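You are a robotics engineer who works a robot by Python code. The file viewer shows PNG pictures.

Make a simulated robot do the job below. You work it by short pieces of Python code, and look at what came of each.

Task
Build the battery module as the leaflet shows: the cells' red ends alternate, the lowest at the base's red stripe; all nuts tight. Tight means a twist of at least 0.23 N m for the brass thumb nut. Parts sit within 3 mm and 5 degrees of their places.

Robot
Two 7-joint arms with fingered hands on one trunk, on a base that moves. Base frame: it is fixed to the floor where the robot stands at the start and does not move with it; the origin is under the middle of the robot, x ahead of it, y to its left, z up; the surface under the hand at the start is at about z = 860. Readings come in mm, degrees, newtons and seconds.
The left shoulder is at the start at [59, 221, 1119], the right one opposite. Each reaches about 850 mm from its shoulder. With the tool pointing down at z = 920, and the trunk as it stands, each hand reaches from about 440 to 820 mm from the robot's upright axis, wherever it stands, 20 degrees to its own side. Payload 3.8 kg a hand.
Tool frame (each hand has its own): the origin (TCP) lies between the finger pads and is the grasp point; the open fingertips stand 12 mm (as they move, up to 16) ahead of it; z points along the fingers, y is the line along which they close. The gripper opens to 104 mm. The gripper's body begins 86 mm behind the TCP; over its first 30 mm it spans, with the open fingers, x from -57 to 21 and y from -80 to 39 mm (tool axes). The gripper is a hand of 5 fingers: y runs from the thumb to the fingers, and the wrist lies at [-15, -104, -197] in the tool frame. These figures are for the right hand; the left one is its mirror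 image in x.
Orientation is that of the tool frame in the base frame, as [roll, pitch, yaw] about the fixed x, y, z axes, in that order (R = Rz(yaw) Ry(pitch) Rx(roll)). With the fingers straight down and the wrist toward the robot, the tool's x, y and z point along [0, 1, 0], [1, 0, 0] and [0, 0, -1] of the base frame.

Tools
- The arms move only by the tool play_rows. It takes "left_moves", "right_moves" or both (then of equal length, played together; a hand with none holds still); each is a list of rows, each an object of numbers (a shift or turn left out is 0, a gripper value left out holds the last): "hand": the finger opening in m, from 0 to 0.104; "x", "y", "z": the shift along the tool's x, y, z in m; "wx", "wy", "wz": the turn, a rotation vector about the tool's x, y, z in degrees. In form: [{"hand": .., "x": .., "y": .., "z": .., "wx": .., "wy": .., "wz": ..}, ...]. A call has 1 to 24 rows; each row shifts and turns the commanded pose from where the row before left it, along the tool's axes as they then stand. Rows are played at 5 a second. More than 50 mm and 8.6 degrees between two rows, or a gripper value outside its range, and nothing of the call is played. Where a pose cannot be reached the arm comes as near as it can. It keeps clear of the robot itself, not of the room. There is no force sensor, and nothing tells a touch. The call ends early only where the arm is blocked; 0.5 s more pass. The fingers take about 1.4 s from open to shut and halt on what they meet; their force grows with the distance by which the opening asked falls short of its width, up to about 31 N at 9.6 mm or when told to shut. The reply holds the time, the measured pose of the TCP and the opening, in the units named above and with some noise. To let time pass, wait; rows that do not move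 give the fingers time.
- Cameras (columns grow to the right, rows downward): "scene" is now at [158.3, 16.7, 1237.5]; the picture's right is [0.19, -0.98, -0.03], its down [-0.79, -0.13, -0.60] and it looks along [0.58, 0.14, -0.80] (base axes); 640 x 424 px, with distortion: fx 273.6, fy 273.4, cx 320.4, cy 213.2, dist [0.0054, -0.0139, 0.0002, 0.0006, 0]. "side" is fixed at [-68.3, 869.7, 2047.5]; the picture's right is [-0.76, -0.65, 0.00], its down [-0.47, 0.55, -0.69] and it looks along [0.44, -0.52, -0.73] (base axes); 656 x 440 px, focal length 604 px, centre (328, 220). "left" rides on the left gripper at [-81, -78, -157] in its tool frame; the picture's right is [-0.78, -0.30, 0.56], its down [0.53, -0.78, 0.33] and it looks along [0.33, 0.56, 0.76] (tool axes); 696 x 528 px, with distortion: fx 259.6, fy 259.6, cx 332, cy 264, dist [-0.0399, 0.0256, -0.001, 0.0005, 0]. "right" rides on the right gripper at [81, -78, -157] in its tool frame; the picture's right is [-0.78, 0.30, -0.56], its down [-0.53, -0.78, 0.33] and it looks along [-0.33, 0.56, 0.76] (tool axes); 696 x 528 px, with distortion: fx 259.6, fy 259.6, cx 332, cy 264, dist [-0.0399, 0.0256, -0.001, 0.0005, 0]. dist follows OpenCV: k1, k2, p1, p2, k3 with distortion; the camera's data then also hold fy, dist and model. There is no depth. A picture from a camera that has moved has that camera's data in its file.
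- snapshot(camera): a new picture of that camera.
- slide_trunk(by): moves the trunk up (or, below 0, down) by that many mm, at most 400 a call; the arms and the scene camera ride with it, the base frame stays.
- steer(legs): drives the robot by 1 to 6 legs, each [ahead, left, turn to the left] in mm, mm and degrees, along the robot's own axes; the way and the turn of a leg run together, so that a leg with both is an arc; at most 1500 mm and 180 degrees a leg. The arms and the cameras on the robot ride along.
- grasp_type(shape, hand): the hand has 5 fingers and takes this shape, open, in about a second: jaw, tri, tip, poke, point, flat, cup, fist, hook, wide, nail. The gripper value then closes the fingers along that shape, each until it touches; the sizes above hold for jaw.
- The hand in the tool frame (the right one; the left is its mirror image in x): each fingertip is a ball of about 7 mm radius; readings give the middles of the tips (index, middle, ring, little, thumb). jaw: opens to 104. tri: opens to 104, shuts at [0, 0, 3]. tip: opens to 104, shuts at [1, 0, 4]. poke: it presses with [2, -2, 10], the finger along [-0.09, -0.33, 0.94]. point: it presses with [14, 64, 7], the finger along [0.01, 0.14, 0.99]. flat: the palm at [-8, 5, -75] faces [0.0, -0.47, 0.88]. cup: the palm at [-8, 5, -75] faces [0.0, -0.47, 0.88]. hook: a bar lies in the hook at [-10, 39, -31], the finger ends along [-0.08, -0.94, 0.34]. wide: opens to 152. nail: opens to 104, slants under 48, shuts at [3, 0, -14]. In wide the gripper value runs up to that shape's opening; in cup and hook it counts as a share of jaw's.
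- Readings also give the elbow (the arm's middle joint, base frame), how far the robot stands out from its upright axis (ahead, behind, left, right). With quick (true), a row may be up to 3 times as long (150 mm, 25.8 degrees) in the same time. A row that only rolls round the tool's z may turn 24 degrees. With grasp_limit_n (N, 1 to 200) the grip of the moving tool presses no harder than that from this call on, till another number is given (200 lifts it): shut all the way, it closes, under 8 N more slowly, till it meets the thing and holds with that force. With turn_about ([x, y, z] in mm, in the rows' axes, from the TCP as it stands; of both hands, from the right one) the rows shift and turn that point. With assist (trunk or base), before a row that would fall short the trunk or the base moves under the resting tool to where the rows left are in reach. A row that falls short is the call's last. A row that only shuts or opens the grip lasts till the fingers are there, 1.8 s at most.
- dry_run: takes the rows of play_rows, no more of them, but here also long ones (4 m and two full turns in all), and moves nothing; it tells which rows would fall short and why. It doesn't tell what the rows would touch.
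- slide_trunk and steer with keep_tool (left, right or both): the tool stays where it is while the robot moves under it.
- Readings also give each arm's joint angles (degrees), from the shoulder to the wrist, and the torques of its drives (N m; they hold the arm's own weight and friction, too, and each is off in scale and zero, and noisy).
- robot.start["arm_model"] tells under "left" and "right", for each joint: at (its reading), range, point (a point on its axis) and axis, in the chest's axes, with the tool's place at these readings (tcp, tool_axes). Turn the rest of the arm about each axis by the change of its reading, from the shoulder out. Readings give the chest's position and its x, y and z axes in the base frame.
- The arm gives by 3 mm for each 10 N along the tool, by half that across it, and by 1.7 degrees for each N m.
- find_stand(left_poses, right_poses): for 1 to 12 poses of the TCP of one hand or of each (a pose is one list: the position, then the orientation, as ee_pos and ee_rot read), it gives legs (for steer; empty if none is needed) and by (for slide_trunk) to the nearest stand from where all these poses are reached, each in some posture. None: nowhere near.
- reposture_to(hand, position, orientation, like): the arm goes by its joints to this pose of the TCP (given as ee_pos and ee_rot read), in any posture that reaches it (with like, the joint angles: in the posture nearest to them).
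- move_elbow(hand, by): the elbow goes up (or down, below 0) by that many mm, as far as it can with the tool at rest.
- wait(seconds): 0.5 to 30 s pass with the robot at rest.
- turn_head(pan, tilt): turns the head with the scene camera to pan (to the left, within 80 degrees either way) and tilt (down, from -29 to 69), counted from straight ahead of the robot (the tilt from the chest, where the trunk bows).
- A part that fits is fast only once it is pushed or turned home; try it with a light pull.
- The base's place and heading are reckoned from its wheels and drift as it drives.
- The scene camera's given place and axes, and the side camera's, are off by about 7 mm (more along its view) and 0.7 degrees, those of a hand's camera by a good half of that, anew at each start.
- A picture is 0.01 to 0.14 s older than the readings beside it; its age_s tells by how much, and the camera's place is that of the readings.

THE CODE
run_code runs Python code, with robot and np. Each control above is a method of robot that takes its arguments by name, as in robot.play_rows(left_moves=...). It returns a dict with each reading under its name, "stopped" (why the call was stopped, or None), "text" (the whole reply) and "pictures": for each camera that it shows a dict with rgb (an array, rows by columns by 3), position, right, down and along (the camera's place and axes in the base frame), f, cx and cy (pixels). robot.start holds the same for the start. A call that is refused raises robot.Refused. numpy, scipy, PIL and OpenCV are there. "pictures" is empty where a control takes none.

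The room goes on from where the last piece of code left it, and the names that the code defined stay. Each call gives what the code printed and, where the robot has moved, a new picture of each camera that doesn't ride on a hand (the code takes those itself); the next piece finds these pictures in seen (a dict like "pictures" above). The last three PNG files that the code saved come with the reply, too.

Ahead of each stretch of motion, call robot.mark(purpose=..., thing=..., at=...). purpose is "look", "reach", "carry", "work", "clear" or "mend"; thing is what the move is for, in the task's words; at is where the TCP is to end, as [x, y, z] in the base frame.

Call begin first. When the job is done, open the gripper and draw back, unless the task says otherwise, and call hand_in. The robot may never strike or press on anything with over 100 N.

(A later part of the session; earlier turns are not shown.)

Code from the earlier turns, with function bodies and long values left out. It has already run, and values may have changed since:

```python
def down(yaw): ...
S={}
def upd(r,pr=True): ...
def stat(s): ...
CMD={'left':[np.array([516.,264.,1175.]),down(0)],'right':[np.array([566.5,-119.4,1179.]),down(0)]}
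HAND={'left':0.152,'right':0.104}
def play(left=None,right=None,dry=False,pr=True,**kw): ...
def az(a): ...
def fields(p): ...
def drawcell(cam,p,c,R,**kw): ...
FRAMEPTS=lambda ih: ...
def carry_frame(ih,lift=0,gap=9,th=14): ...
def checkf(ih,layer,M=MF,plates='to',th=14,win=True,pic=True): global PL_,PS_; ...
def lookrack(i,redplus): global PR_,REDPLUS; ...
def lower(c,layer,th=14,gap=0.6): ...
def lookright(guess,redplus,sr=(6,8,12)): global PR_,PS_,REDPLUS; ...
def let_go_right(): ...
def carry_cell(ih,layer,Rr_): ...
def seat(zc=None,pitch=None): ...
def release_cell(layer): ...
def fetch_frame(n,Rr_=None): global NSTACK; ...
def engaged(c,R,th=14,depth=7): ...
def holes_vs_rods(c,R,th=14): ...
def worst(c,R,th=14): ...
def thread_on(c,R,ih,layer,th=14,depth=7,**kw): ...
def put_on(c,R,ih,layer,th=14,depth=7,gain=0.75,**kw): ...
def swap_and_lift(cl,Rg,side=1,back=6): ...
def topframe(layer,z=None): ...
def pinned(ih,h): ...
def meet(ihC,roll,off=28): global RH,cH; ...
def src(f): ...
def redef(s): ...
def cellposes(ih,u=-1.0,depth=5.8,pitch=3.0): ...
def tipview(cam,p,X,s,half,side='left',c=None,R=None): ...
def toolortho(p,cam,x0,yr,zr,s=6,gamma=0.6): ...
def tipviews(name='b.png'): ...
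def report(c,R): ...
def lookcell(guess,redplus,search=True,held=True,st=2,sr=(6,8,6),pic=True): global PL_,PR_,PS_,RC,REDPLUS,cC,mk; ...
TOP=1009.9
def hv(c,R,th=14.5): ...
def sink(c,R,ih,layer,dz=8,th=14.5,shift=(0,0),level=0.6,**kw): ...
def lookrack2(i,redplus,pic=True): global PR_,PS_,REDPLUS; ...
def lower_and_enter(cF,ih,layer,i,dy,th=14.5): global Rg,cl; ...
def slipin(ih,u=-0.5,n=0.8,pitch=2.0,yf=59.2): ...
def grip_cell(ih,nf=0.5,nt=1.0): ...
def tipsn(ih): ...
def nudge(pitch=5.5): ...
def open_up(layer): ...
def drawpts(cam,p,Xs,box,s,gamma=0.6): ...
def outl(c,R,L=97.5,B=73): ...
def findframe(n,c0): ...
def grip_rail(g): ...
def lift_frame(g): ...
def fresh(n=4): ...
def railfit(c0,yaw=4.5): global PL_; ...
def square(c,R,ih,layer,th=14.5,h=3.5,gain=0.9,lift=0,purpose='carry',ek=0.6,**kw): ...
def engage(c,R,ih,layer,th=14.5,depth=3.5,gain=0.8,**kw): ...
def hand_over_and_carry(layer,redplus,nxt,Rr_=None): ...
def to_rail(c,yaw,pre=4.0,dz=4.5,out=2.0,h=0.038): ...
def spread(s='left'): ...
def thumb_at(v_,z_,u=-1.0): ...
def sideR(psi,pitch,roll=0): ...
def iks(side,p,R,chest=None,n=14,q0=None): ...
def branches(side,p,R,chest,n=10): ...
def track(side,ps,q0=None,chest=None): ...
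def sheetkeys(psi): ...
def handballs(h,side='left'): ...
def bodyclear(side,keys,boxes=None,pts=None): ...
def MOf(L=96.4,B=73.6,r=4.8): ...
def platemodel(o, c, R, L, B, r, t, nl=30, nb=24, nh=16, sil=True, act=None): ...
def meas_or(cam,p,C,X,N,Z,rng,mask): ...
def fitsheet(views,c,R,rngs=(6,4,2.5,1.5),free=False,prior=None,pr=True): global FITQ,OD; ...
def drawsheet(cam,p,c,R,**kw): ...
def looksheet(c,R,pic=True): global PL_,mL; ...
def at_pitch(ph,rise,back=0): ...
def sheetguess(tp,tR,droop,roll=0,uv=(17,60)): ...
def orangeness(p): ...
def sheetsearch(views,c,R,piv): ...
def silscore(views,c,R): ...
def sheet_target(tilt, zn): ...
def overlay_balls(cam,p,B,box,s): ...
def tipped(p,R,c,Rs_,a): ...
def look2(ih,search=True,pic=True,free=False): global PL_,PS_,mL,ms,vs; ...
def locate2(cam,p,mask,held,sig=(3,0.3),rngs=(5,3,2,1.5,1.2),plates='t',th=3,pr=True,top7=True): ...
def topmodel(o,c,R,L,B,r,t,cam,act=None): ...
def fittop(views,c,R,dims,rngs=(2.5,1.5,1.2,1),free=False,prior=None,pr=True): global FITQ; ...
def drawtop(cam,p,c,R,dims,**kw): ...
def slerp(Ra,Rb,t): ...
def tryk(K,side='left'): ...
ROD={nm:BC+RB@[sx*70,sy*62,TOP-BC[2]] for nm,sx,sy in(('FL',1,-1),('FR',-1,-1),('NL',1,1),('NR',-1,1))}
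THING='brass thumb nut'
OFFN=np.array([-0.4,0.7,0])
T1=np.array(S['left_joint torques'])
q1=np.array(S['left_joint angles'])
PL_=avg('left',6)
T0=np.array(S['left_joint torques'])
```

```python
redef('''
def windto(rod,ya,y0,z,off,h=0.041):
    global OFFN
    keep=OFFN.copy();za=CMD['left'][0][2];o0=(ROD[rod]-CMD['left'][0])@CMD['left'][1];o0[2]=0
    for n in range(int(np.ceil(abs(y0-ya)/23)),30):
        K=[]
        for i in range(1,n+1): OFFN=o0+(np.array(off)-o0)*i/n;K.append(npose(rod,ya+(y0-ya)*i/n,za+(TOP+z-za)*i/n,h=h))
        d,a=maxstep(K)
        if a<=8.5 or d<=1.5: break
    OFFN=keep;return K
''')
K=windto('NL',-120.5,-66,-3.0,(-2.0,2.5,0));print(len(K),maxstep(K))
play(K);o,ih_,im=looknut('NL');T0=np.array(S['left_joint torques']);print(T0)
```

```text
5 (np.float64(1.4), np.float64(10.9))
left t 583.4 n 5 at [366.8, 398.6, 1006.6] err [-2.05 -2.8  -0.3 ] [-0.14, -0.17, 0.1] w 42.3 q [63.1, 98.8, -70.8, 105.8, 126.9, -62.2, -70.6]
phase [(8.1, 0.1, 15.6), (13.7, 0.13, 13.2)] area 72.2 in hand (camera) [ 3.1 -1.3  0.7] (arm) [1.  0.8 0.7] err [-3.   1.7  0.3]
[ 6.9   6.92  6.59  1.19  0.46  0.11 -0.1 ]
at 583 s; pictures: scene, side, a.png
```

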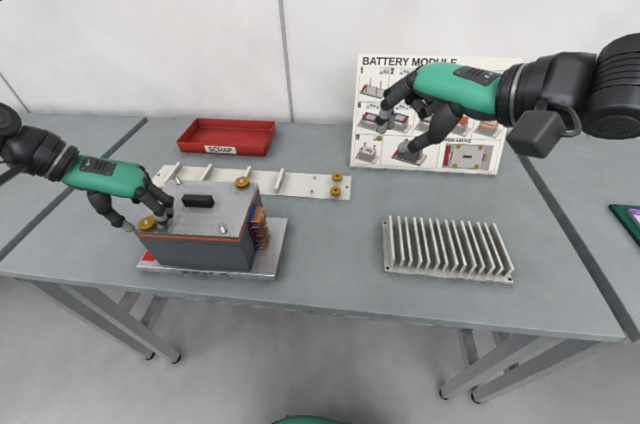

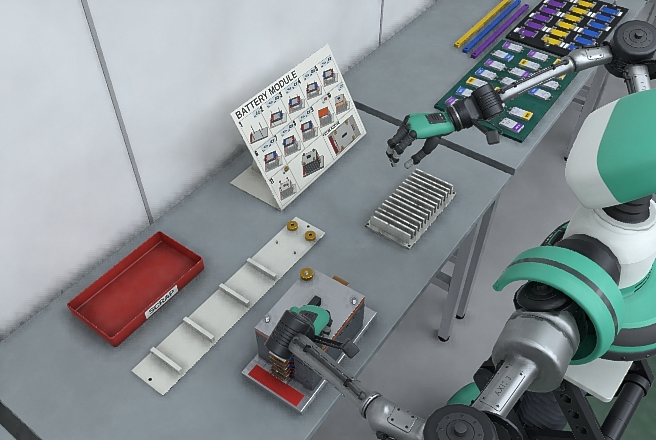

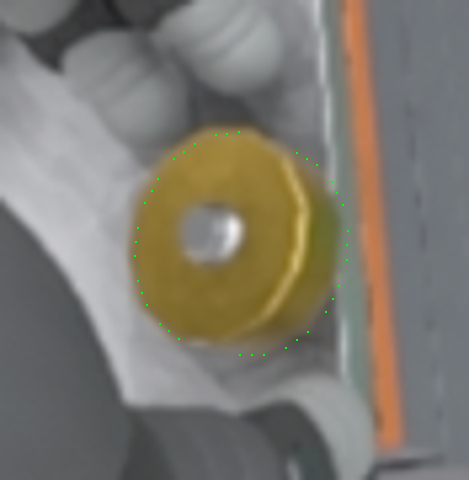

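```python
redef('''
def twist4(rod,y0,sh,ang=25,dz=0,h=0.0195,close=True,sx=0):
    global T1,q1
    p0,R0_=CMD['left'];p=p0+R0_@np.r_[sh,0]+[0,0,dz];K=[dict(p=p,h=0.033,n=1),dict(p=p+[0,0,0.05],h=h,n=1),dict(p=p,n=1)] if close else []
    n=int(np.ceil(ang/8.5));K+=[dict(p=p+down(y0-ang*i/n)@[sx*i/n,0,0],R=down(y0-ang*i/n),n=1) for i in range(1,n+1)]
    play(K,grasp_limit_n=200,pr=False);T1=np.array(S['left_joint torques']);q1=np.array(S['left_joint angles'])
    print('w',S['left_gripper_width'],'tq',T1,'tips',np.array(S['left_fingertips'])[[0,1,4]].ravel());return looknut(rod,name='b.png',n=4)
''')
twist4('NL',-66,[2.3,-0.8])
print('est');wrench(T1-np.array([8.3,5.9,6.5,1.8,0.48,-0.08,-0.05]),q1,ROD['NL']-[0,0,7])
```

```text
w 19.2 tq [ 7.84  6.74  6.42  1.37  0.3  -0.05 -0.1 ] tips [ -9.1  15.4   3.8   8.9  15.9   3.9   2.9 -16.5   2.1]
phase [(6.1, 0.11, 15.7), (8.6, 0.16, 13.3)] area 74.4 in hand (camera) [ 0.2 -0.6 -0.1] (arm) [-2.3  1.  -0.6] err [-0.2  3.8  1.6]
est
F [ 0.1  1.  -0.3] M [-0.02 -0.01 -0.02] +- 0.09 res [-0.42  0.49 -0.04 -0.1   0.03  0.01 -0.01]
at 586 s; pictures: scene, side, b.png
```

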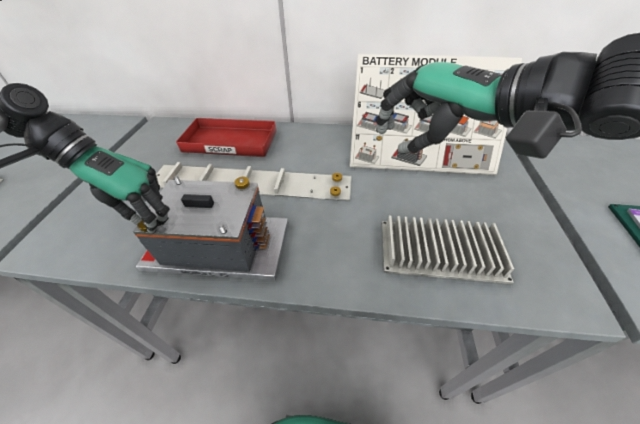

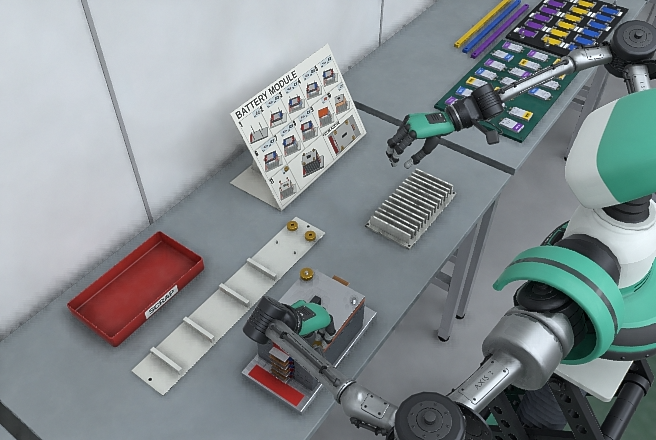

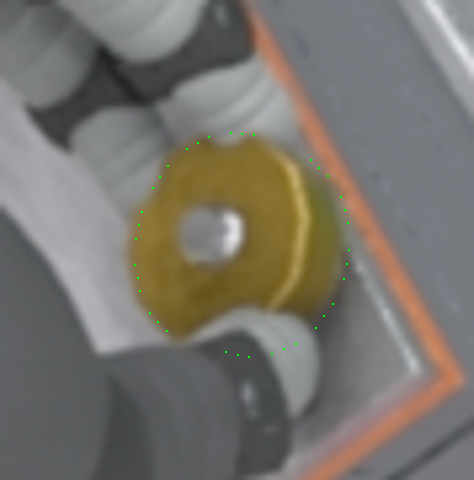

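```python
twist4('NL',-91,[0,0],ang=16,close=False)
print('est');wrench(T1-np.array([9.15,5.6,6.3,2.1,0.42,-0.16,-0.06]),q1,ROD['NL']-[0,0,7])
```

```text
w 19.4 tq [ 9.06  6.68  6.29  2.01  0.24  0.01 -0.12] tips [ -9.1  15.4   3.8   7.9  18.7   3.6  -0.3 -16.6   2.8]
phase [(8.4, 0.08, 15.5), (17.2, 0.09, 13.2)] area 73.3 in hand (camera) [ 1.7 -0.8 -0.1] (arm) [-0.4  2.2  0.8] err [-0.6  3.1  0.2]
est
F [ 0.7  0.8 -0.3] M [-0.01 -0.02 -0.01] +- 0.09 res [-0.17  0.9  -0.08  0.21  0.02  0.03 -0.01]
at 587 s; pictures: scene, side, b.png
```

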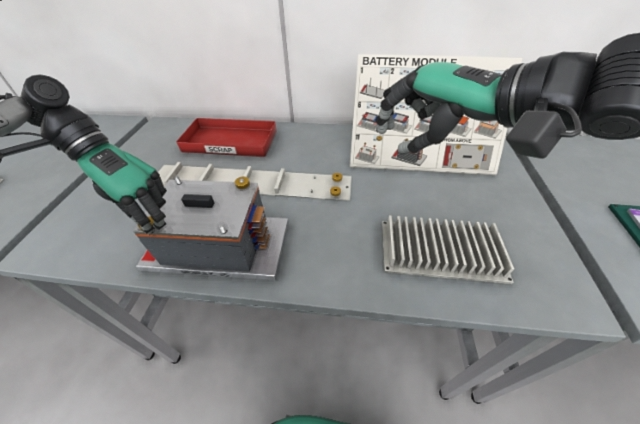

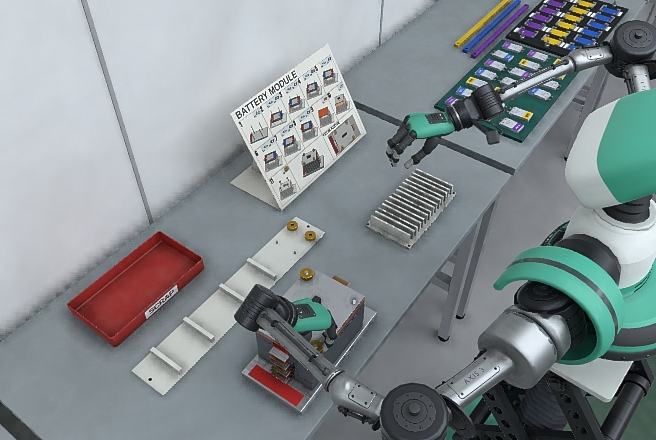

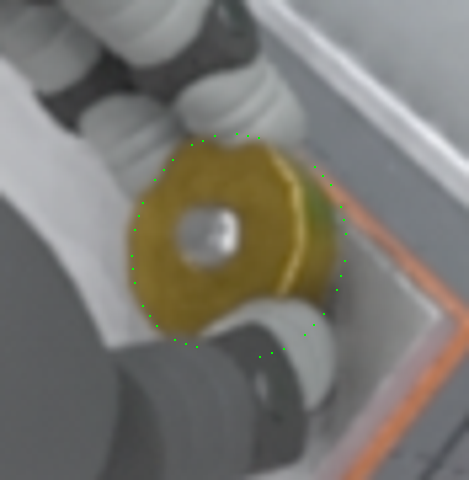

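```python
p0,R0_=CMD['left'];p=p0+R0_@[1.5,0,0]
play([dict(p=p,R=down(-115),n=1),dict(p=p+[0,0,0.05],R=down(-138.5),n=1)],pr=False);T1=np.array(S['left_joint torques']);q1=np.array(S['left_joint angles'])
print('w',S['left_gripper_width'],'tq',T1,'tips',np.array(S['left_fingertips'])[[0,1,4]].ravel());looknut('NL',name='b.png',n=3)
w=letgo('NL');o,ih_,im=looknut('NL')
```

```text
w 19.0 tq [11.45  4.64  6.12  1.71 -0.09 -0.61 -0.03] tips [ -9.1  17.1   4.6   8.4  17.4   3.5  -0.3 -16.6   2.8]
phase [(11.0, 0.11, 15.5), (18.1, 0.19, 13.5)] area 68.5 in hand (camera) [0.2 0.4 0.7] (arm) [-1.8  2.4 -0.3] err [2.4 3.5 1.3]
left [370.1, 400.8, 1004.9] [-179.8, 0.0, -48.6] w 41.3 q [75.0, 73.6, -74.6, 85.5, 115.5, -109.4, -122.6] tq [10.46, 3.7, 6.11, 1.89, 0.22, -0.38, -0.11] tips [[-8.2, 27.7, 4.3], [7.2, 28.8, 2.6], [25.3, -7.2, -54.6], [37.1, -8.2, -61.2], [-0.5, -28.6, 3.6]]
F [-0.1  1.9  1.2] M [ 0.02 -0.    0.03] +- 0.09 res [ 0.61  0.08 -0.23  0.27 -0.01  0.01  0.  ]
phase [(14.3, 0.13, 15.3), (16.5, 0.18, 13.1)] area 68.2 in hand (camera) [1.6 0.4 0.1] (arm) [ 0.5  3.2 -1. ] err [0.1 2.7 2.2]
at 590 s; pictures: scene, side, b.png, a.png
```

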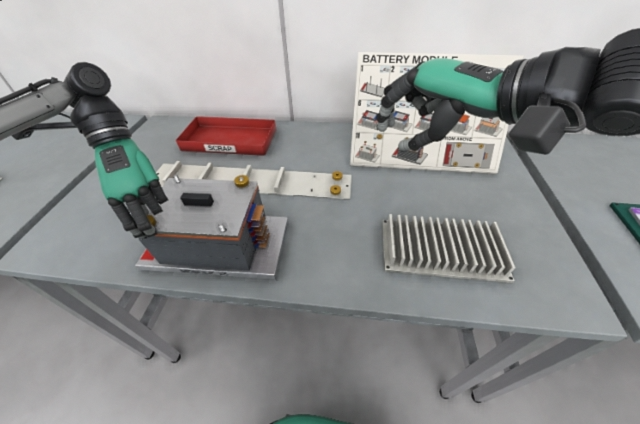

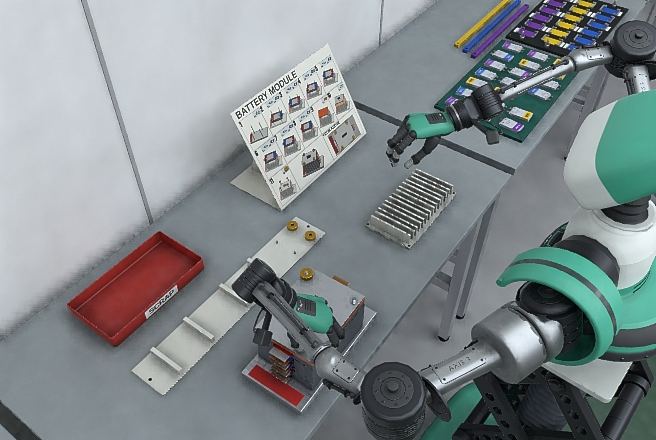

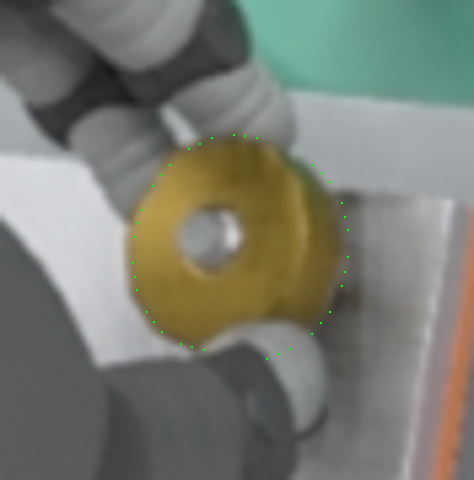

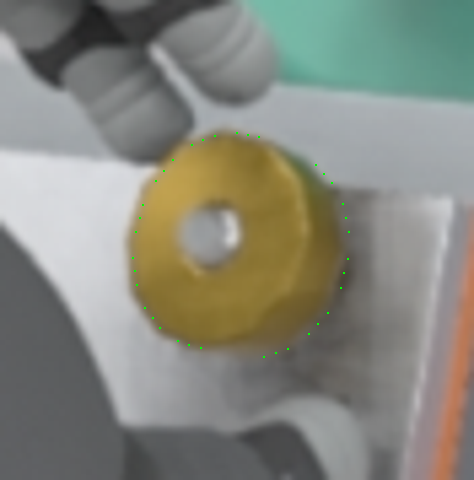

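```python
from PIL import Image
stat('left')
print(CMD['left'][0], HAND)
for k in S:
    if k.startswith('left'): print(k,S[k])
o,ih,im=looknut('NL')
pl=robot.snapshot(camera='left')['pictures']['left'];Image.fromarray(pl['rgb']).save('b.png')
ps=robot.snapshot(camera='scene')['pictures']['scene'];Image.fromarray(ps['rgb']).resize((1280,848)).save('c.png')
```

```text
left [370.1, 400.8, 1004.9] [-179.8, 0.0, -48.6] w 41.3 q [75.0, 73.6, -74.6, 85.5, 115.5, -109.4, -122.6] tq [10.46, 3.7, 6.11, 1.89, 0.22, -0.38, -0.11] tips [[-8.2, 27.7, 4.3], [7.2, 28.8, 2.6], [25.3, -7.2, -54.6], [37.1, -8.2, -61.2], [-0.5, -28.6, 3.6]]
[ 372.06  402.63 1007.15] {'left': 0.042, 'right': 0.024}
left_ee_pos [370.1, 400.8, 1004.9]
left_ee_rot [-179.8, 0.0, -48.6]
left_gripper_width 41.3
left_shape tri
left_fingertips [[-8.2, 27.7, 4.3], [7.2, 28.8, 2.6], [25.3, -7.2, -54.6], [37.1, -8.2, -61.2], [-0.5, -28.6, 3.6]]
left_joint angles [75.0, 73.6, -74.6, 85.5, 115.5, -109.4, -122.6]
left_joint torques [10.46, 3.7, 6.11, 1.89, 0.22, -0.38, -0.11]
left_elbow [133.2, 496.6, 1220.6]
left joints allow a turn about the tool's z of [60.0, -230.0]
phase [(14.3, 0.13, 15.3), (16.7, 0.18, 13.1)] area 68.0 in hand (camera) [1.6 0.4 0.1] (arm) [ 0.5  3.2 -1. ] err [0.1 2.7 2.2]
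at 590 s; pictures: a.png, b.png, c.png
```

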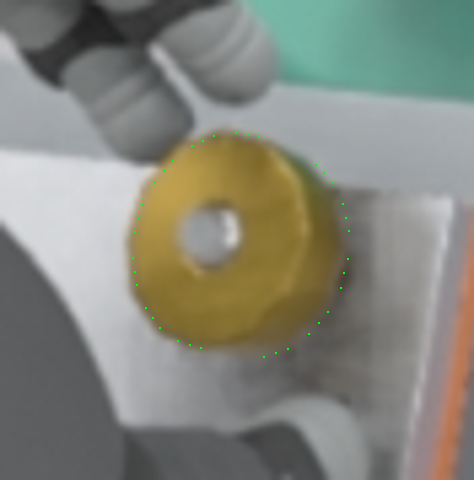

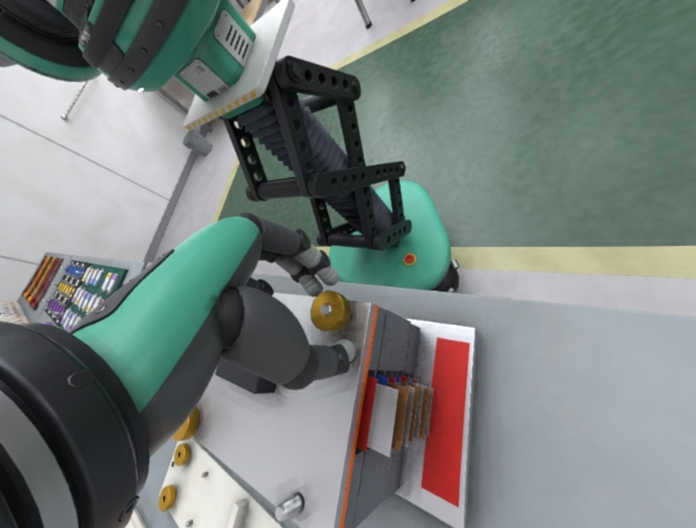

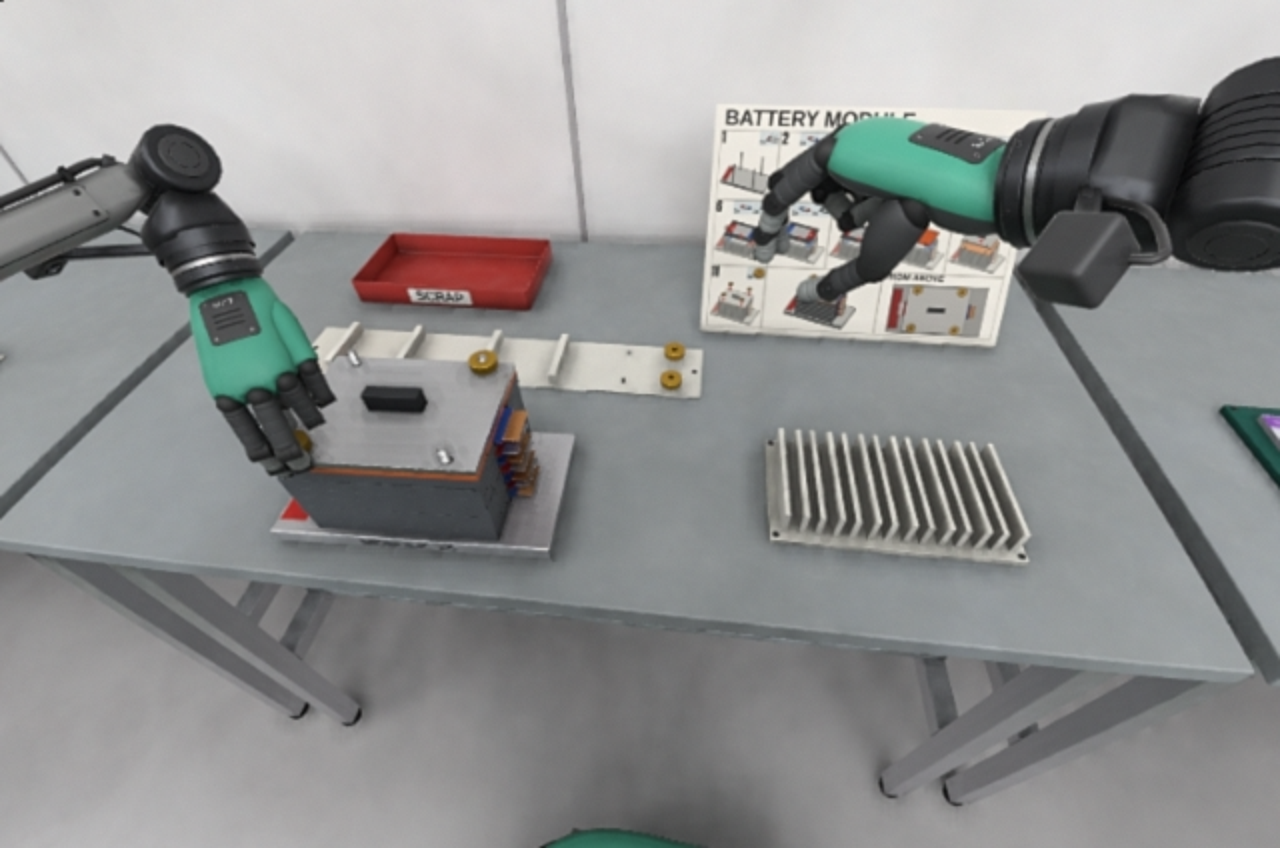

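```python
robot.mark(purpose='work',thing=THING,at=[368,398,1006.5])
K=windto('NL',-138.5,-20,-3.2,(-2.0,0.3,0))
keep=OFFN.copy();OFFN=np.array([-2.0,0.3,0]);K+=[npose('NL',-32,TOP-3.2,h=0.037)];OFFN=keep
print(len(K),maxstep(K))
play(K,pr=True);stat('left')
o,ih,im=looknut('NL')
```

```text
8 (np.float64(1.5), np.float64(16.9))
left t 592.0 n 8 at [366.6, 399.7, 1005.1] err [-2.24 -0.46 -1.6 ] [-0.02, -0.22, 0.1] w 35.3 q [59.9, 109.3, -71.1, 120.4, 111.0, -39.7, -29.9]
left [366.6, 399.7, 1005.1] [179.8, -0.1, 58.1] w 35.3 q [59.9, 109.3, -71.1, 120.4, 111.0, -39.7, -29.9] tq [3.95, 6.18, 6.06, 1.1, -0.08, 0.42, -0.09] tips [[-7.8, 22.8, 4.4], [8.9, 23.5, 3.9], [24.5, -6.8, -56.0], [35.5, -8.2, -63.1], [-0.1, -22.8, 1.8]]
phase [(12.7, 0.13, 15.7), (12.5, 0.11, 13.2)] area 73.3 in hand (camera) [ 1.8 -0.2 -0.7] (arm) [-0.4  2.  -0.8] err [-1.6 -1.7  1.6]
at 592 s; pictures: scene, side, a.png
```

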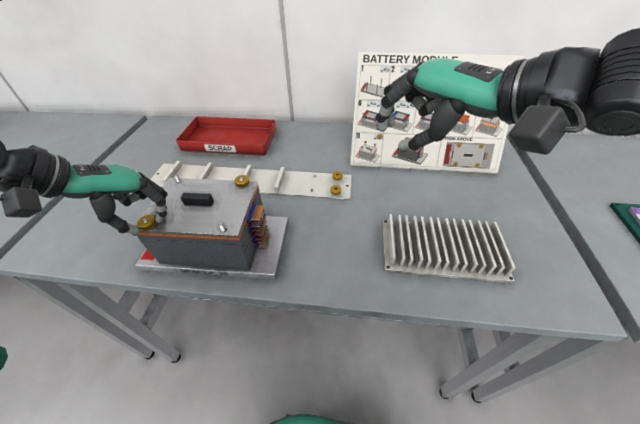

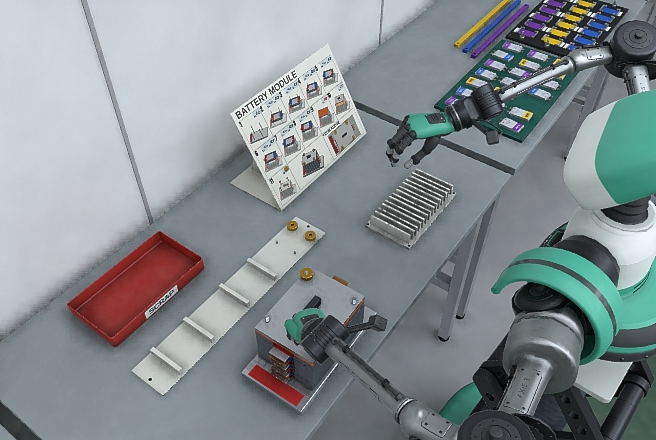

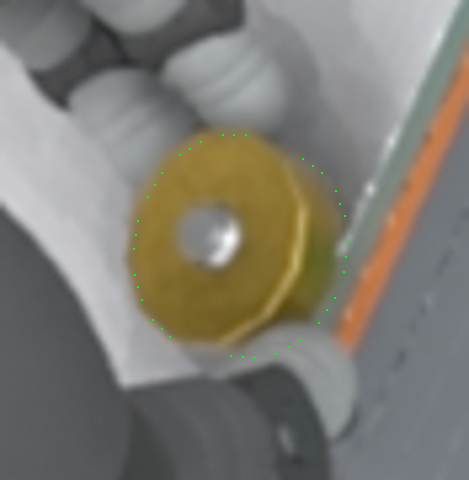

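```python
T0=np.array(S['left_joint torques'])
p0,R0_=CMD['left'];p=p0+R0_@np.r_[2.2,0,0]+[0,0,0.3]
y0=-32
K=[dict(p=p,h=0.026,n=1),dict(p=p+[0,0,0.05],h=0.0,n=1),dict(p=p,h=0.0,n=1)]
K+=[dict(p=p,R=down(y0-9*i),n=1) for i in range(1,5)]
play(K,grasp_limit_n=200,pr=False);stat('left');T1=np.array(S['left_joint torques']);q1=np.array(S['left_joint angles'])
o,ih,im=looknut('NL',name='b.png',n=4)
```

```text
left [372.0, 404.8, 1007.0] [179.7, -0.3, 22.2] w 10.5 q [64.3, 97.8, -70.8, 103.9, 127.1, -64.7, -72.4] tq [2.37, 2.43, 2.51, 6.54, 1.34, -1.34, 0.14] tips [[-13.4, 17.5, 4.6], [11.1, -1.5, -2.8], [24.1, -6.7, -63.5], [36.1, -7.7, -67.9], [5.4, -6.9, -1.7]]
phase [(27.3, 0.32, 15.1), (2.1, 0.1, 13.4)] area 77.8 in hand (camera) [-3.2  4.   2. ] (arm) [-6.1  4.5  1.1] err [ 2.9 -1.8  0. ]
at 594 s; pictures: scene, side, b.png
```

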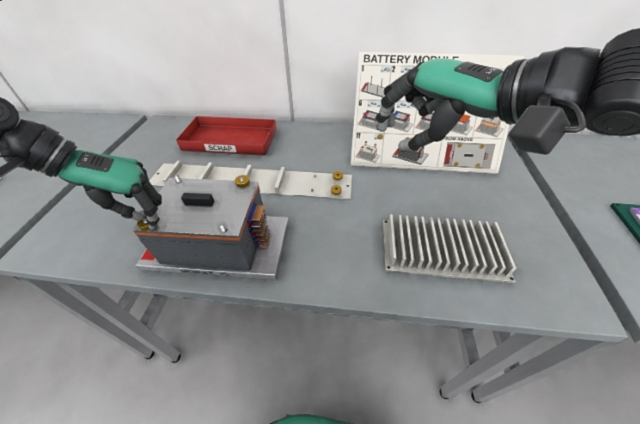

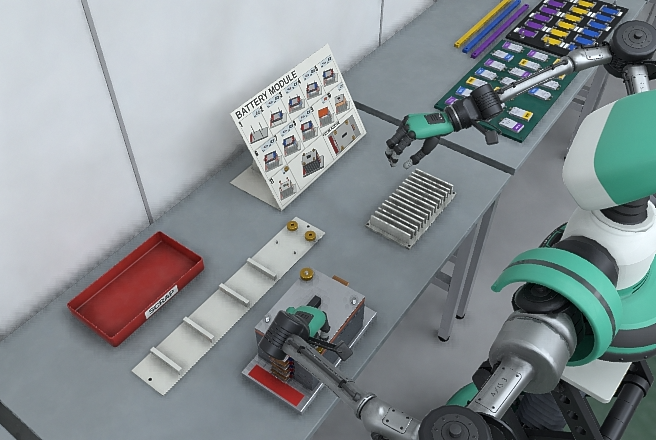

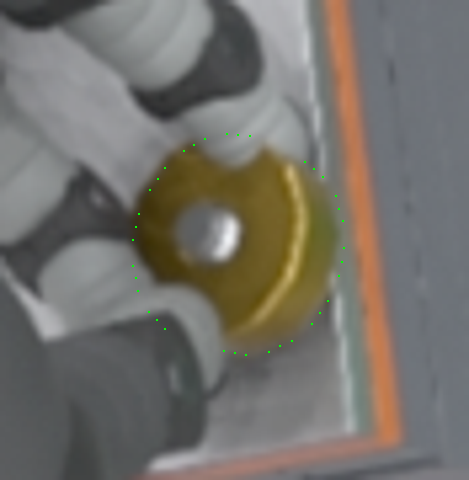

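```python
w=letgo('NL')
o,ih,im=looknut('NL')
```

```text
left [373.7, 413.9, 1007.5] [180.0, -1.0, 23.2] w 39.2 q [64.5, 98.3, -70.6, 103.5, 126.8, -64.4, -72.4] tq [1.09, -3.77, 1.17, 14.15, 4.38, -2.69, 0.5] tips [[-7.6, 30.5, 4.1], [8.9, 11.8, -2.0], [25.6, -7.0, -55.3], [35.7, -8.0, -61.9], [0.3, -29.8, 2.9]]
F [ 4.3 16.6  0.7] M [-0.02  0.01  0.24] +- 0.09 res [-0.01 -0.33 -0.1  -0.43  0.03 -0.01 -0.  ]
phase [(21.1, 0.12, 14.7), (1.7, 0.12, 13.2)] area 78.8 in hand (camera) [-9.5 11.2  1.4] (arm) [-11.4  12.1   1.4] err [ 8.1 -9.5 -0.2]
at 596 s; pictures: scene, side, a.png
```

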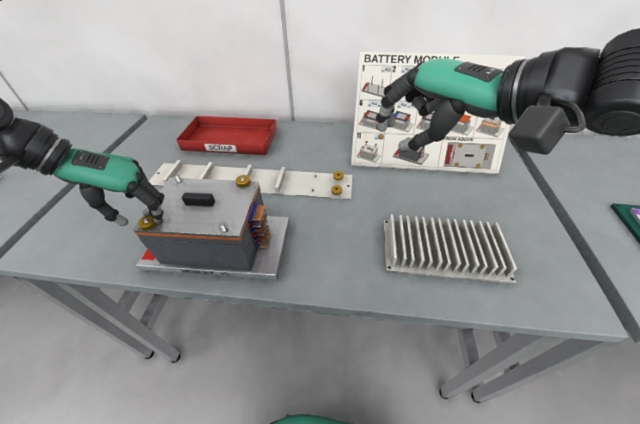

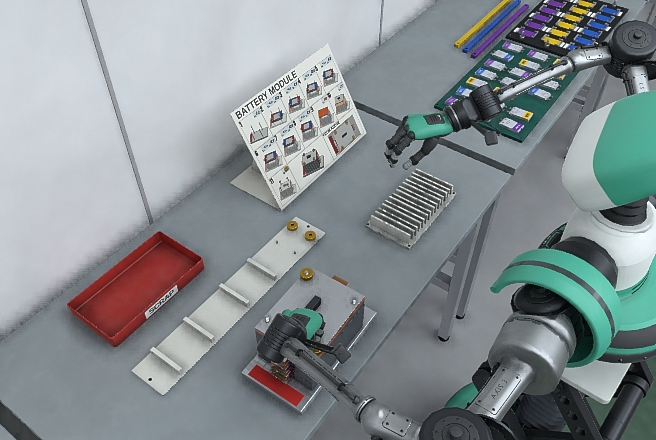

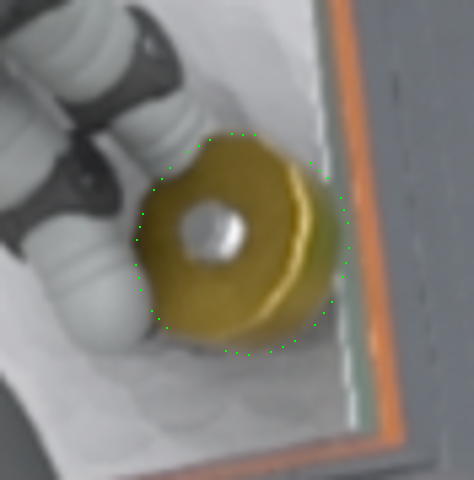

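```python
robot.mark(purpose='mend',thing=THING,at=[380,408,1008])
p0,R0_=CMD['left']
play([dict(p=p0+R0_@[6,-2,-0.5],n=1),dict(p=p0+R0_@[12,-2,-1],n=1)],pr=False);stat('left')
CH=(np.array(S['chest position']),np.array(S['chest axes']).T);w=wrench(T1-np.array(S['left_joint torques']),q1,ROD['NL']-[0,0,7])
o,ih,im=looknut('NL')
```

```text
left [373.9, 414.5, 1007.4] [-179.8, -0.2, 22.5] w 39.2 q [64.4, 96.4, -70.2, 101.2, 126.5, -66.4, -72.6] tq [7.12, -3.42, 6.77, 7.49, 2.87, 1.67, -0.12] tips [[-9.5, 30.7, 3.7], [7.7, 12.2, -1.5], [25.6, -7.0, -55.3], [35.7, -8.0, -61.9], [0.3, -29.8, 2.9]]
F [-14.    7.2  -2.3] M [-0.   -0.01  0.16] +- 0.09 res [-0.56  0.73  0.06  0.22  0.01  0.02 -0.  ]
phase [(19.5, 0.13, 15.0), (4.1, 0.13, 13.5)] area 77.7 in hand (camera) [-9.5 12.5  3.4] (arm) [-11.6  12.7   1.4] err [-3.7 -8.1  0.8]
at 597 s; pictures: scene, side, a.png
```

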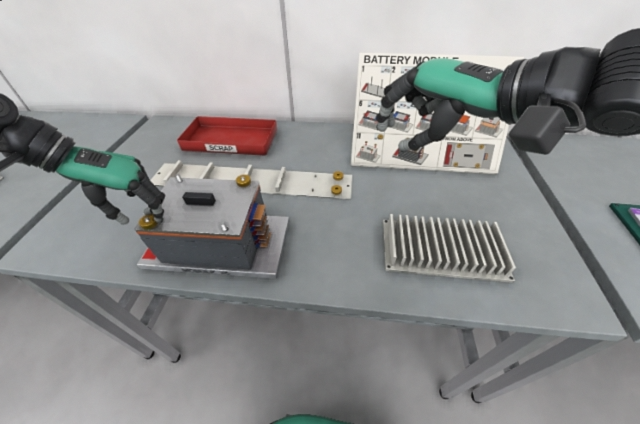

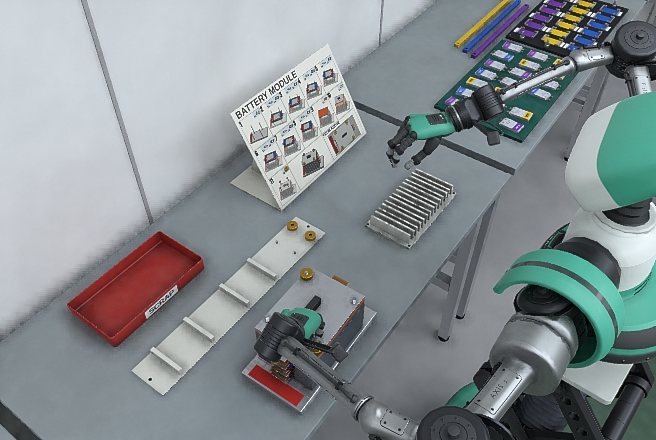

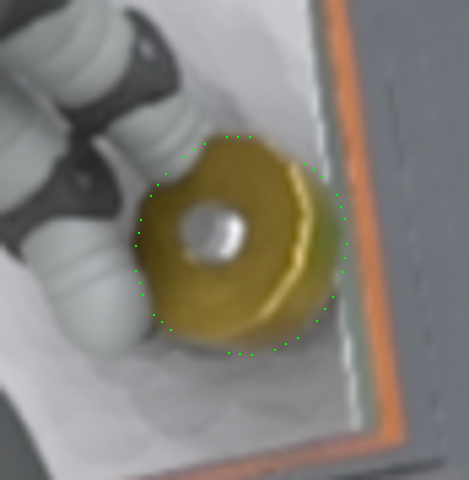

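```python
p0,R0_=CMD['left']
play([dict(p=p0+R0_@[0,-1,-5],n=1),dict(p=p0+R0_@[0,-1,-9],n=1)],pr=False);stat('left')
CH=(np.array(S['chest position']),np.array(S['chest axes']).T);w=wrench(T1-np.array(S['left_joint torques']),q1,ROD['NL']-[0,0,7])
o,ih,im=looknut('NL')
```

```text
left [380.1, 406.5, 1015.3] [179.9, 0.0, 21.8] w 54.4 q [64.8, 96.1, -69.3, 101.8, 126.5, -67.2, -71.5] tq [7.1, 7.29, 6.63, 0.88, 0.07, -0.15, -0.12] tips [[-8.4, 18.3, 1.6], [9.2, 55.4, 5.0], [25.6, -7.0, -55.3], [35.7, -8.0, -61.9], [0.3, -29.8, 2.9]]
F [ -3.6 -11.9  -9.6] M [ 0.03 -0.01 -0.08] +- 0.09 res [-0.56  0.43  0.33  0.57 -0.04  0.02  0.01]
phase [(2.2, 0.08, 15.4), (4.5, 0.14, 13.3)] area 74.3 in hand (camera) [-11.5  -1.5   9.7] (arm) [-14.2   3.1   9.4] err [-1.   2.6  1.9]
at 598 s; pictures: scene, side, a.png
```

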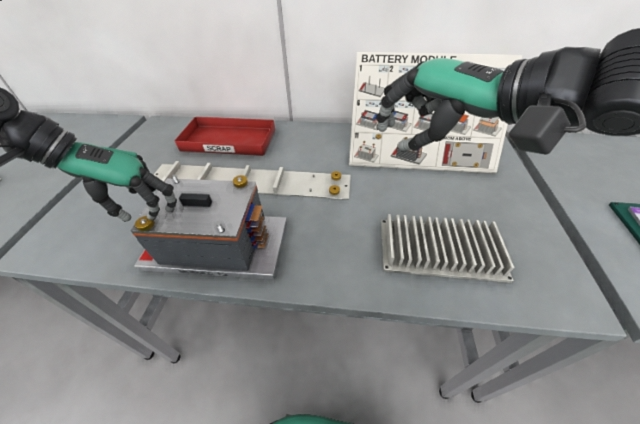

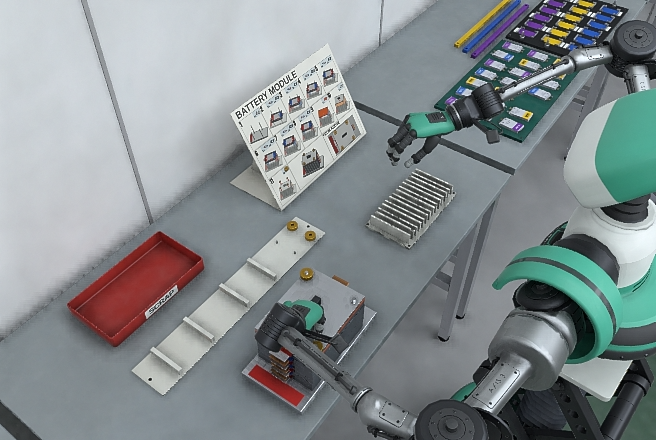

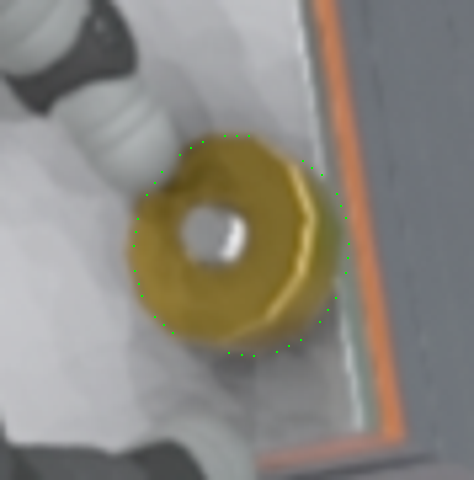

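```python
r=robot.snapshot(camera='left');print(r['text'][:2500]);Image.fromarray(r['pictures']['left']['rgb']).save('b.png')
```

```text
taken
at 598 s; pictures: b.png
```

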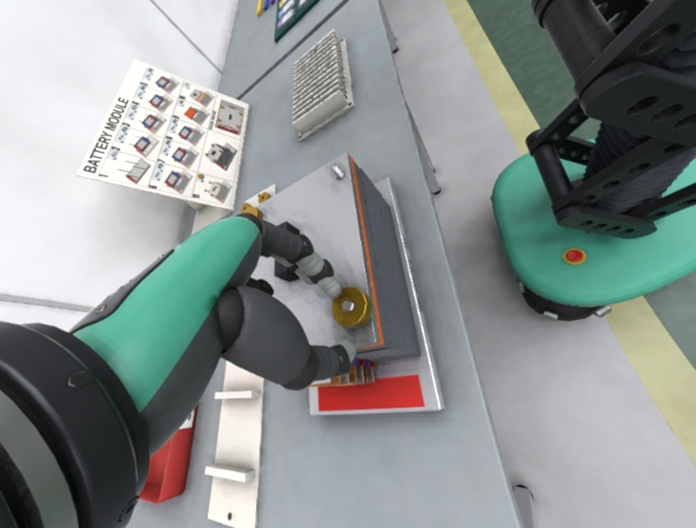

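```python
robot.mark(purpose='work',thing=THING,at=[368,398,1016])
p0,R0_=CMD['left'];keep=OFFN.copy();OFFN=np.array([-2.0,0.3,0]);kk=npose('NL',-20,p0[2]);OFFN=keep
n=6
K=[dict(p=p0+(kk['p']-p0)*i/n,R=down(-68+48*i/n),n=1,h=0.047) for i in range(1,n+1)]
print(maxstep(K))
play(K);stat('left')
o,ih,im=looknut('NL')
```

```text
(np.float64(2.4), np.float64(8.0))
left t 599.9 n 6 at [366.3, 397.9, 1016.1] err [-2.14 -2.39 -1.1 ] [0.07, 0.19, -0.3] w 46.6 q [61.0, 111.2, -71.4, 125.1, 97.4, -37.8, -7.7]
left [366.3, 397.9, 1016.1] [-179.8, 0.0, 69.7] w 46.6 q [61.0, 111.2, -71.4, 125.1, 97.4, -37.8, -7.7] tq [4.39, 6.85, 6.48, 1.17, -0.22, 0.69, -0.04] tips [[-9.0, 31.3, 4.2], [8.9, 31.2, 3.3], [25.6, -7.0, -55.3], [35.7, -8.0, -61.9], [-0.5, -31.3, 2.6]]
phase [(1.8, 0.11, 15.7), (1.4, 0.16, 13.3)] area 72.5 in hand (camera) [ 2.5  0.8 10.7] (arm) [ 1.   1.5 10.2] err [-3.  -1.2  1.1]
at 600 s; pictures: scene, side, a.png
```

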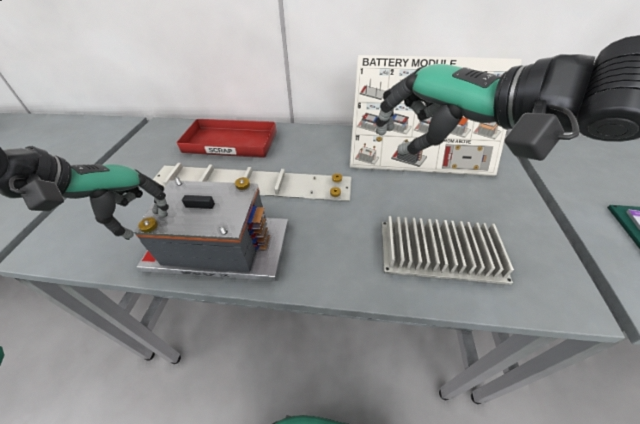

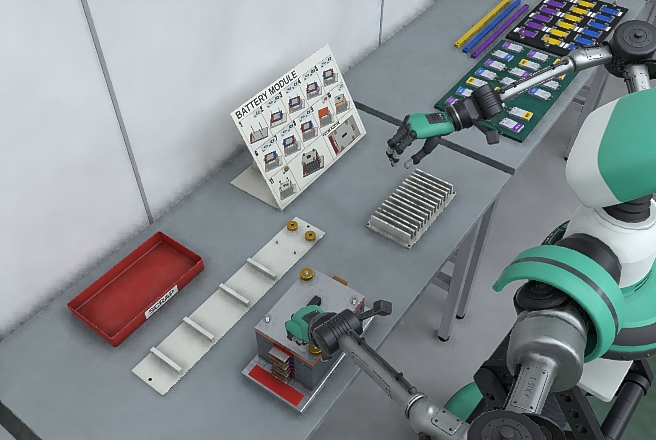

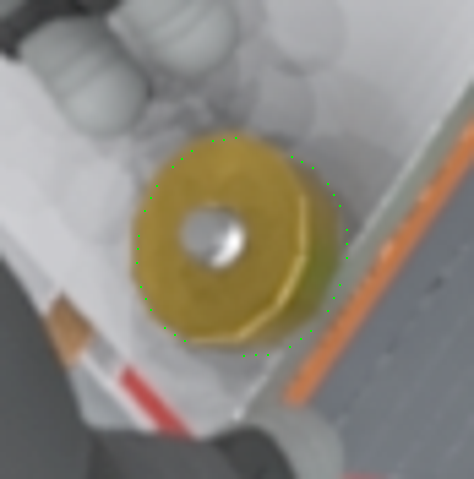

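```python
robot.mark(purpose='work',thing=THING,at=[368,398,1006])
p0,R0_=CMD['left'];pc=p0+R0_@[1.3,0.3,0];pc[2]=TOP-3.4
K=[dict(p=np.r_[pc[:2],TOP+1.5],R=down(-24),h=0.043,n=1),dict(p=pc+[0,0,0.1],R=down(-28),h=0.037,n=1),dict(p=pc,h=0.028,n=1),dict(p=pc+[0,0,0.05],h=0.012,n=1),dict(p=pc,h=0.0,n=1)]
play(K,grasp_limit_n=18,pr=False);stat('left');T0=np.array(S['left_joint torques'])
o,ih,im=looknut('NL',n=4)
```

```text
left [368.6, 399.5, 1005.3] [-179.8, -0.1, 61.7] w 21.3 q [62.2, 109.0, -73.7, 121.3, 105.6, -39.0, -22.9] tq [5.12, 5.48, 6.7, 1.75, 0.15, 0.87, -0.03] tips [[-8.7, 16.9, 2.7], [8.9, 15.6, 3.0], [25.3, -5.8, -64.8], [36.0, -7.1, -69.4], [0.0, -14.1, 2.2]]
phase [(0.4, 0.19, 15.4), (1.8, 0.11, 13.3)] area 76.5 in hand (camera) [-0.2 -0.  -0.8] (arm) [-1.3  0.1 -0.6] err [-1.9  0.4  1.2]
at 602 s; pictures: scene, side, a.png
```

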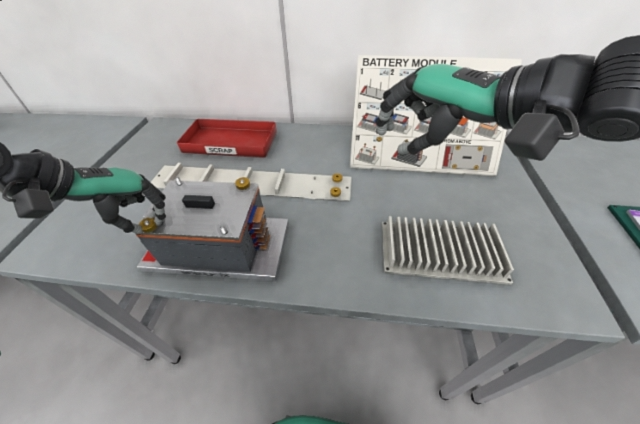

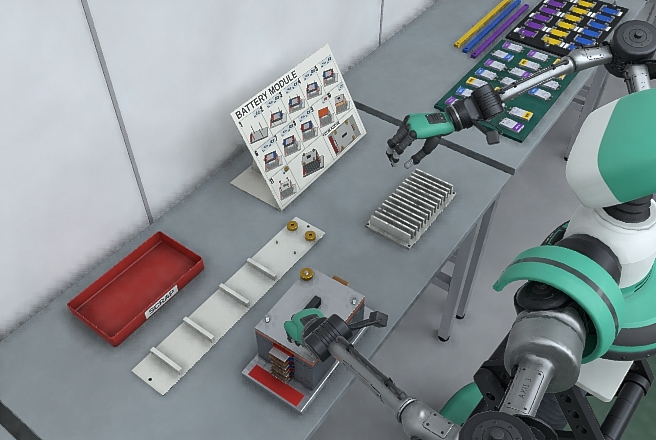

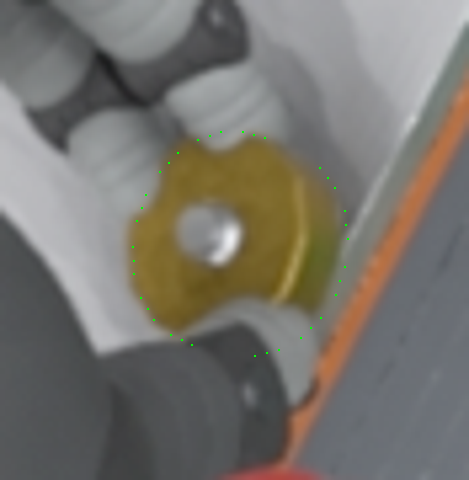

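```python
def rd(rod='NL',name='b.png'):
    global T1,q1,CH
    T1=np.array(S['left_joint torques']);q1=np.array(S['left_joint angles']);CH=(np.array(S['chest position']),np.array(S['chest axes']).T)
    print('t',S['t'],'w',S['left_gripper_width'],'tq',T1,'tips',np.array(S['left_fingertips'])[[0,1,4]].ravel());return looknut(rod,name=name,n=4)
play([dict(R=down(-28-23.9),n=1)],pr=False);rd();w=wrench(T1-T0,q1,ROD['NL']-[0,0,7])
```

```text
t 603.0 w 21.0 tq [5.24 4.35 6.47 2.78 0.79 0.15 0.  ] tips [ -7.8  15.4   3.3   9.3  14.5   2.5  -1.6 -12.7   0.6]
phase [(1.6, 0.16, 14.9), (3.6, 0.2, 13.4)] area 75.4 in hand (camera) [ 0.5  0.4 -0.7] (arm) [-1.7  1.6 -0.9] err [-1.1  0.2  1.5]
F [-2.9 -2.4  1.8] M [-0.02  0.01 -0.17] +- 0.09 res [ 0.22 -0.57 -0.12 -0.52  0.04 -0.02 -0.01]
at 603 s; pictures: scene, side, b.png
```

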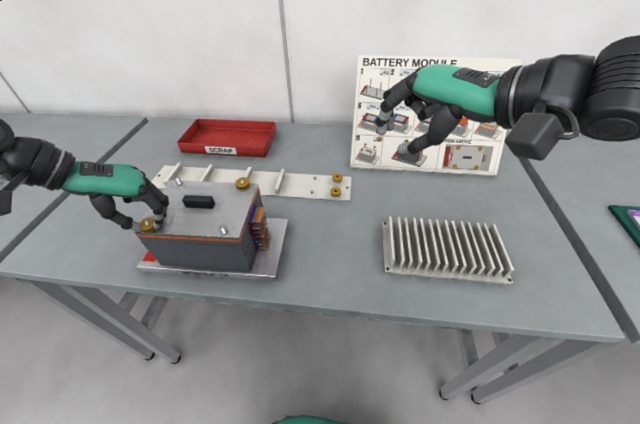

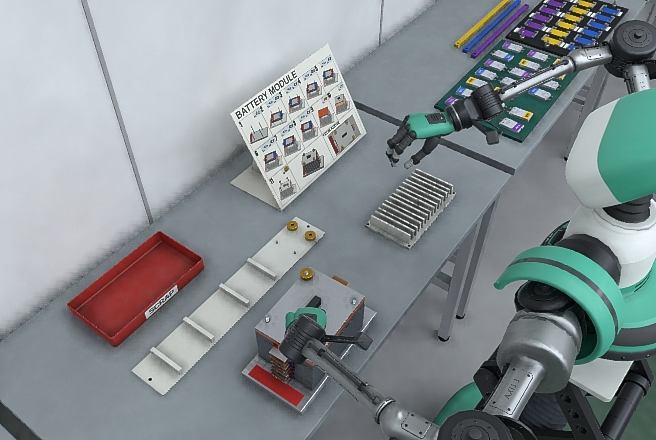

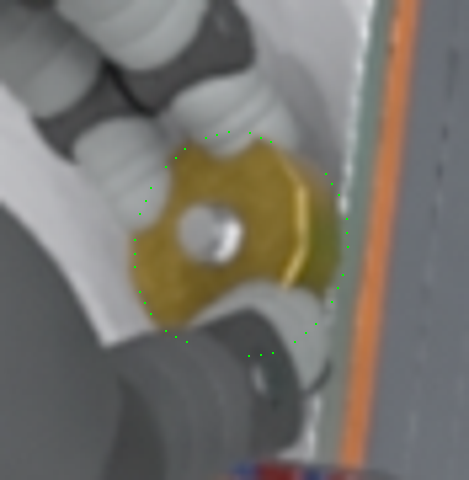

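```python
r=robot.wait(seconds=0.5);upd(r,False);rd();w=wrench(T1-T0,q1,ROD['NL']-[0,0,7])
```

```text
t 603.6 w 19.9 tq [5.5  4.11 6.55 3.12 0.92 0.07 0.04] tips [ -8.7  16.5   2.8   9.3  14.5   2.5  -1.  -13.3   1. ]
phase [(29.5, 0.2, 14.7), (3.8, 0.19, 13.4)] area 76.6 in hand (camera) [ 0.4  0.3 -1. ] (arm) [-1.5  1.5 -0.9] err [-1.3  0.3  1.5]
F [-3.3 -3.   2.3] M [-0.02  0.01 -0.16] +- 0.09 res [ 0.41 -0.68 -0.11 -0.47  0.03 -0.03 -0.  ]
at 604 s; pictures: scene, side, b.png
```

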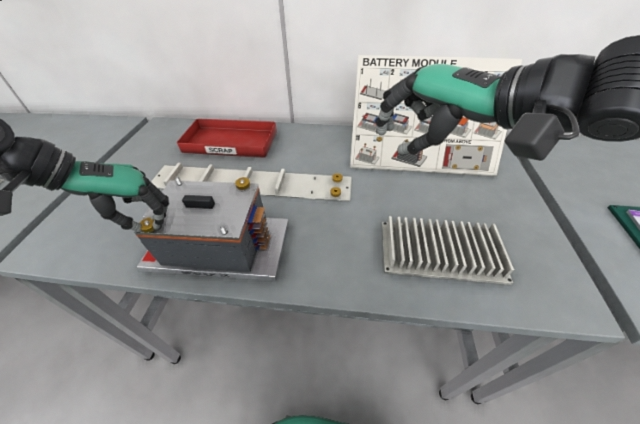

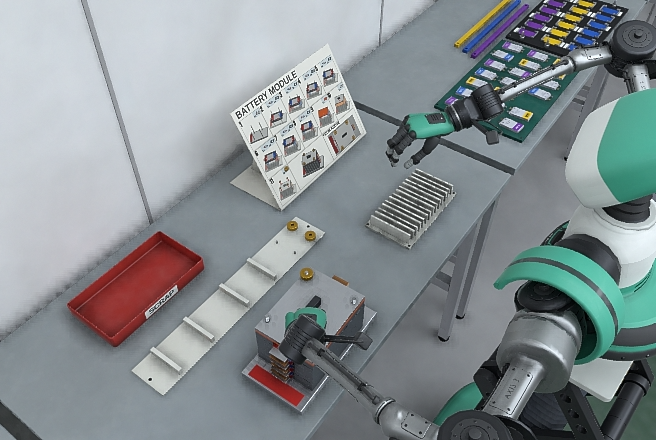

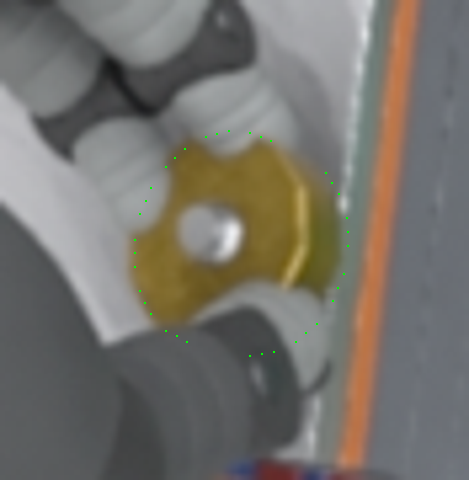

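```python
PA=PL_
play([dict(R=down(-51.9-22.5*i),n=1) for i in (1,2)],pr=False);rd();w=wrench(T1-T0,q1,ROD['NL']-[0,0,7])
```

```text
t 604.5 w 17.9 tq [ 7.35  4.78  5.9   2.94  0.9  -1.03 -0.02] tips [ -8.4  14.6   3.   10.   13.2   1.4  -7.9 -11.4   1.7]
phase [(23.4, 0.53, 16.8), (24.1, 0.17, 13.3)] area 76.5 in hand (camera) [ 1.  -0.5  0.3] (arm) [-1.3  0.4 -0.4] err [0.6 2.8 1. ]
F [-6.8 -1.1  4.8] M [ 0.01  0.03 -0.41] +- 0.09 res [ 2.29 -1.31 -0.72 -0.41 -0.02 -0.04  0.01]
at 604 s; pictures: scene, side, b.png
```

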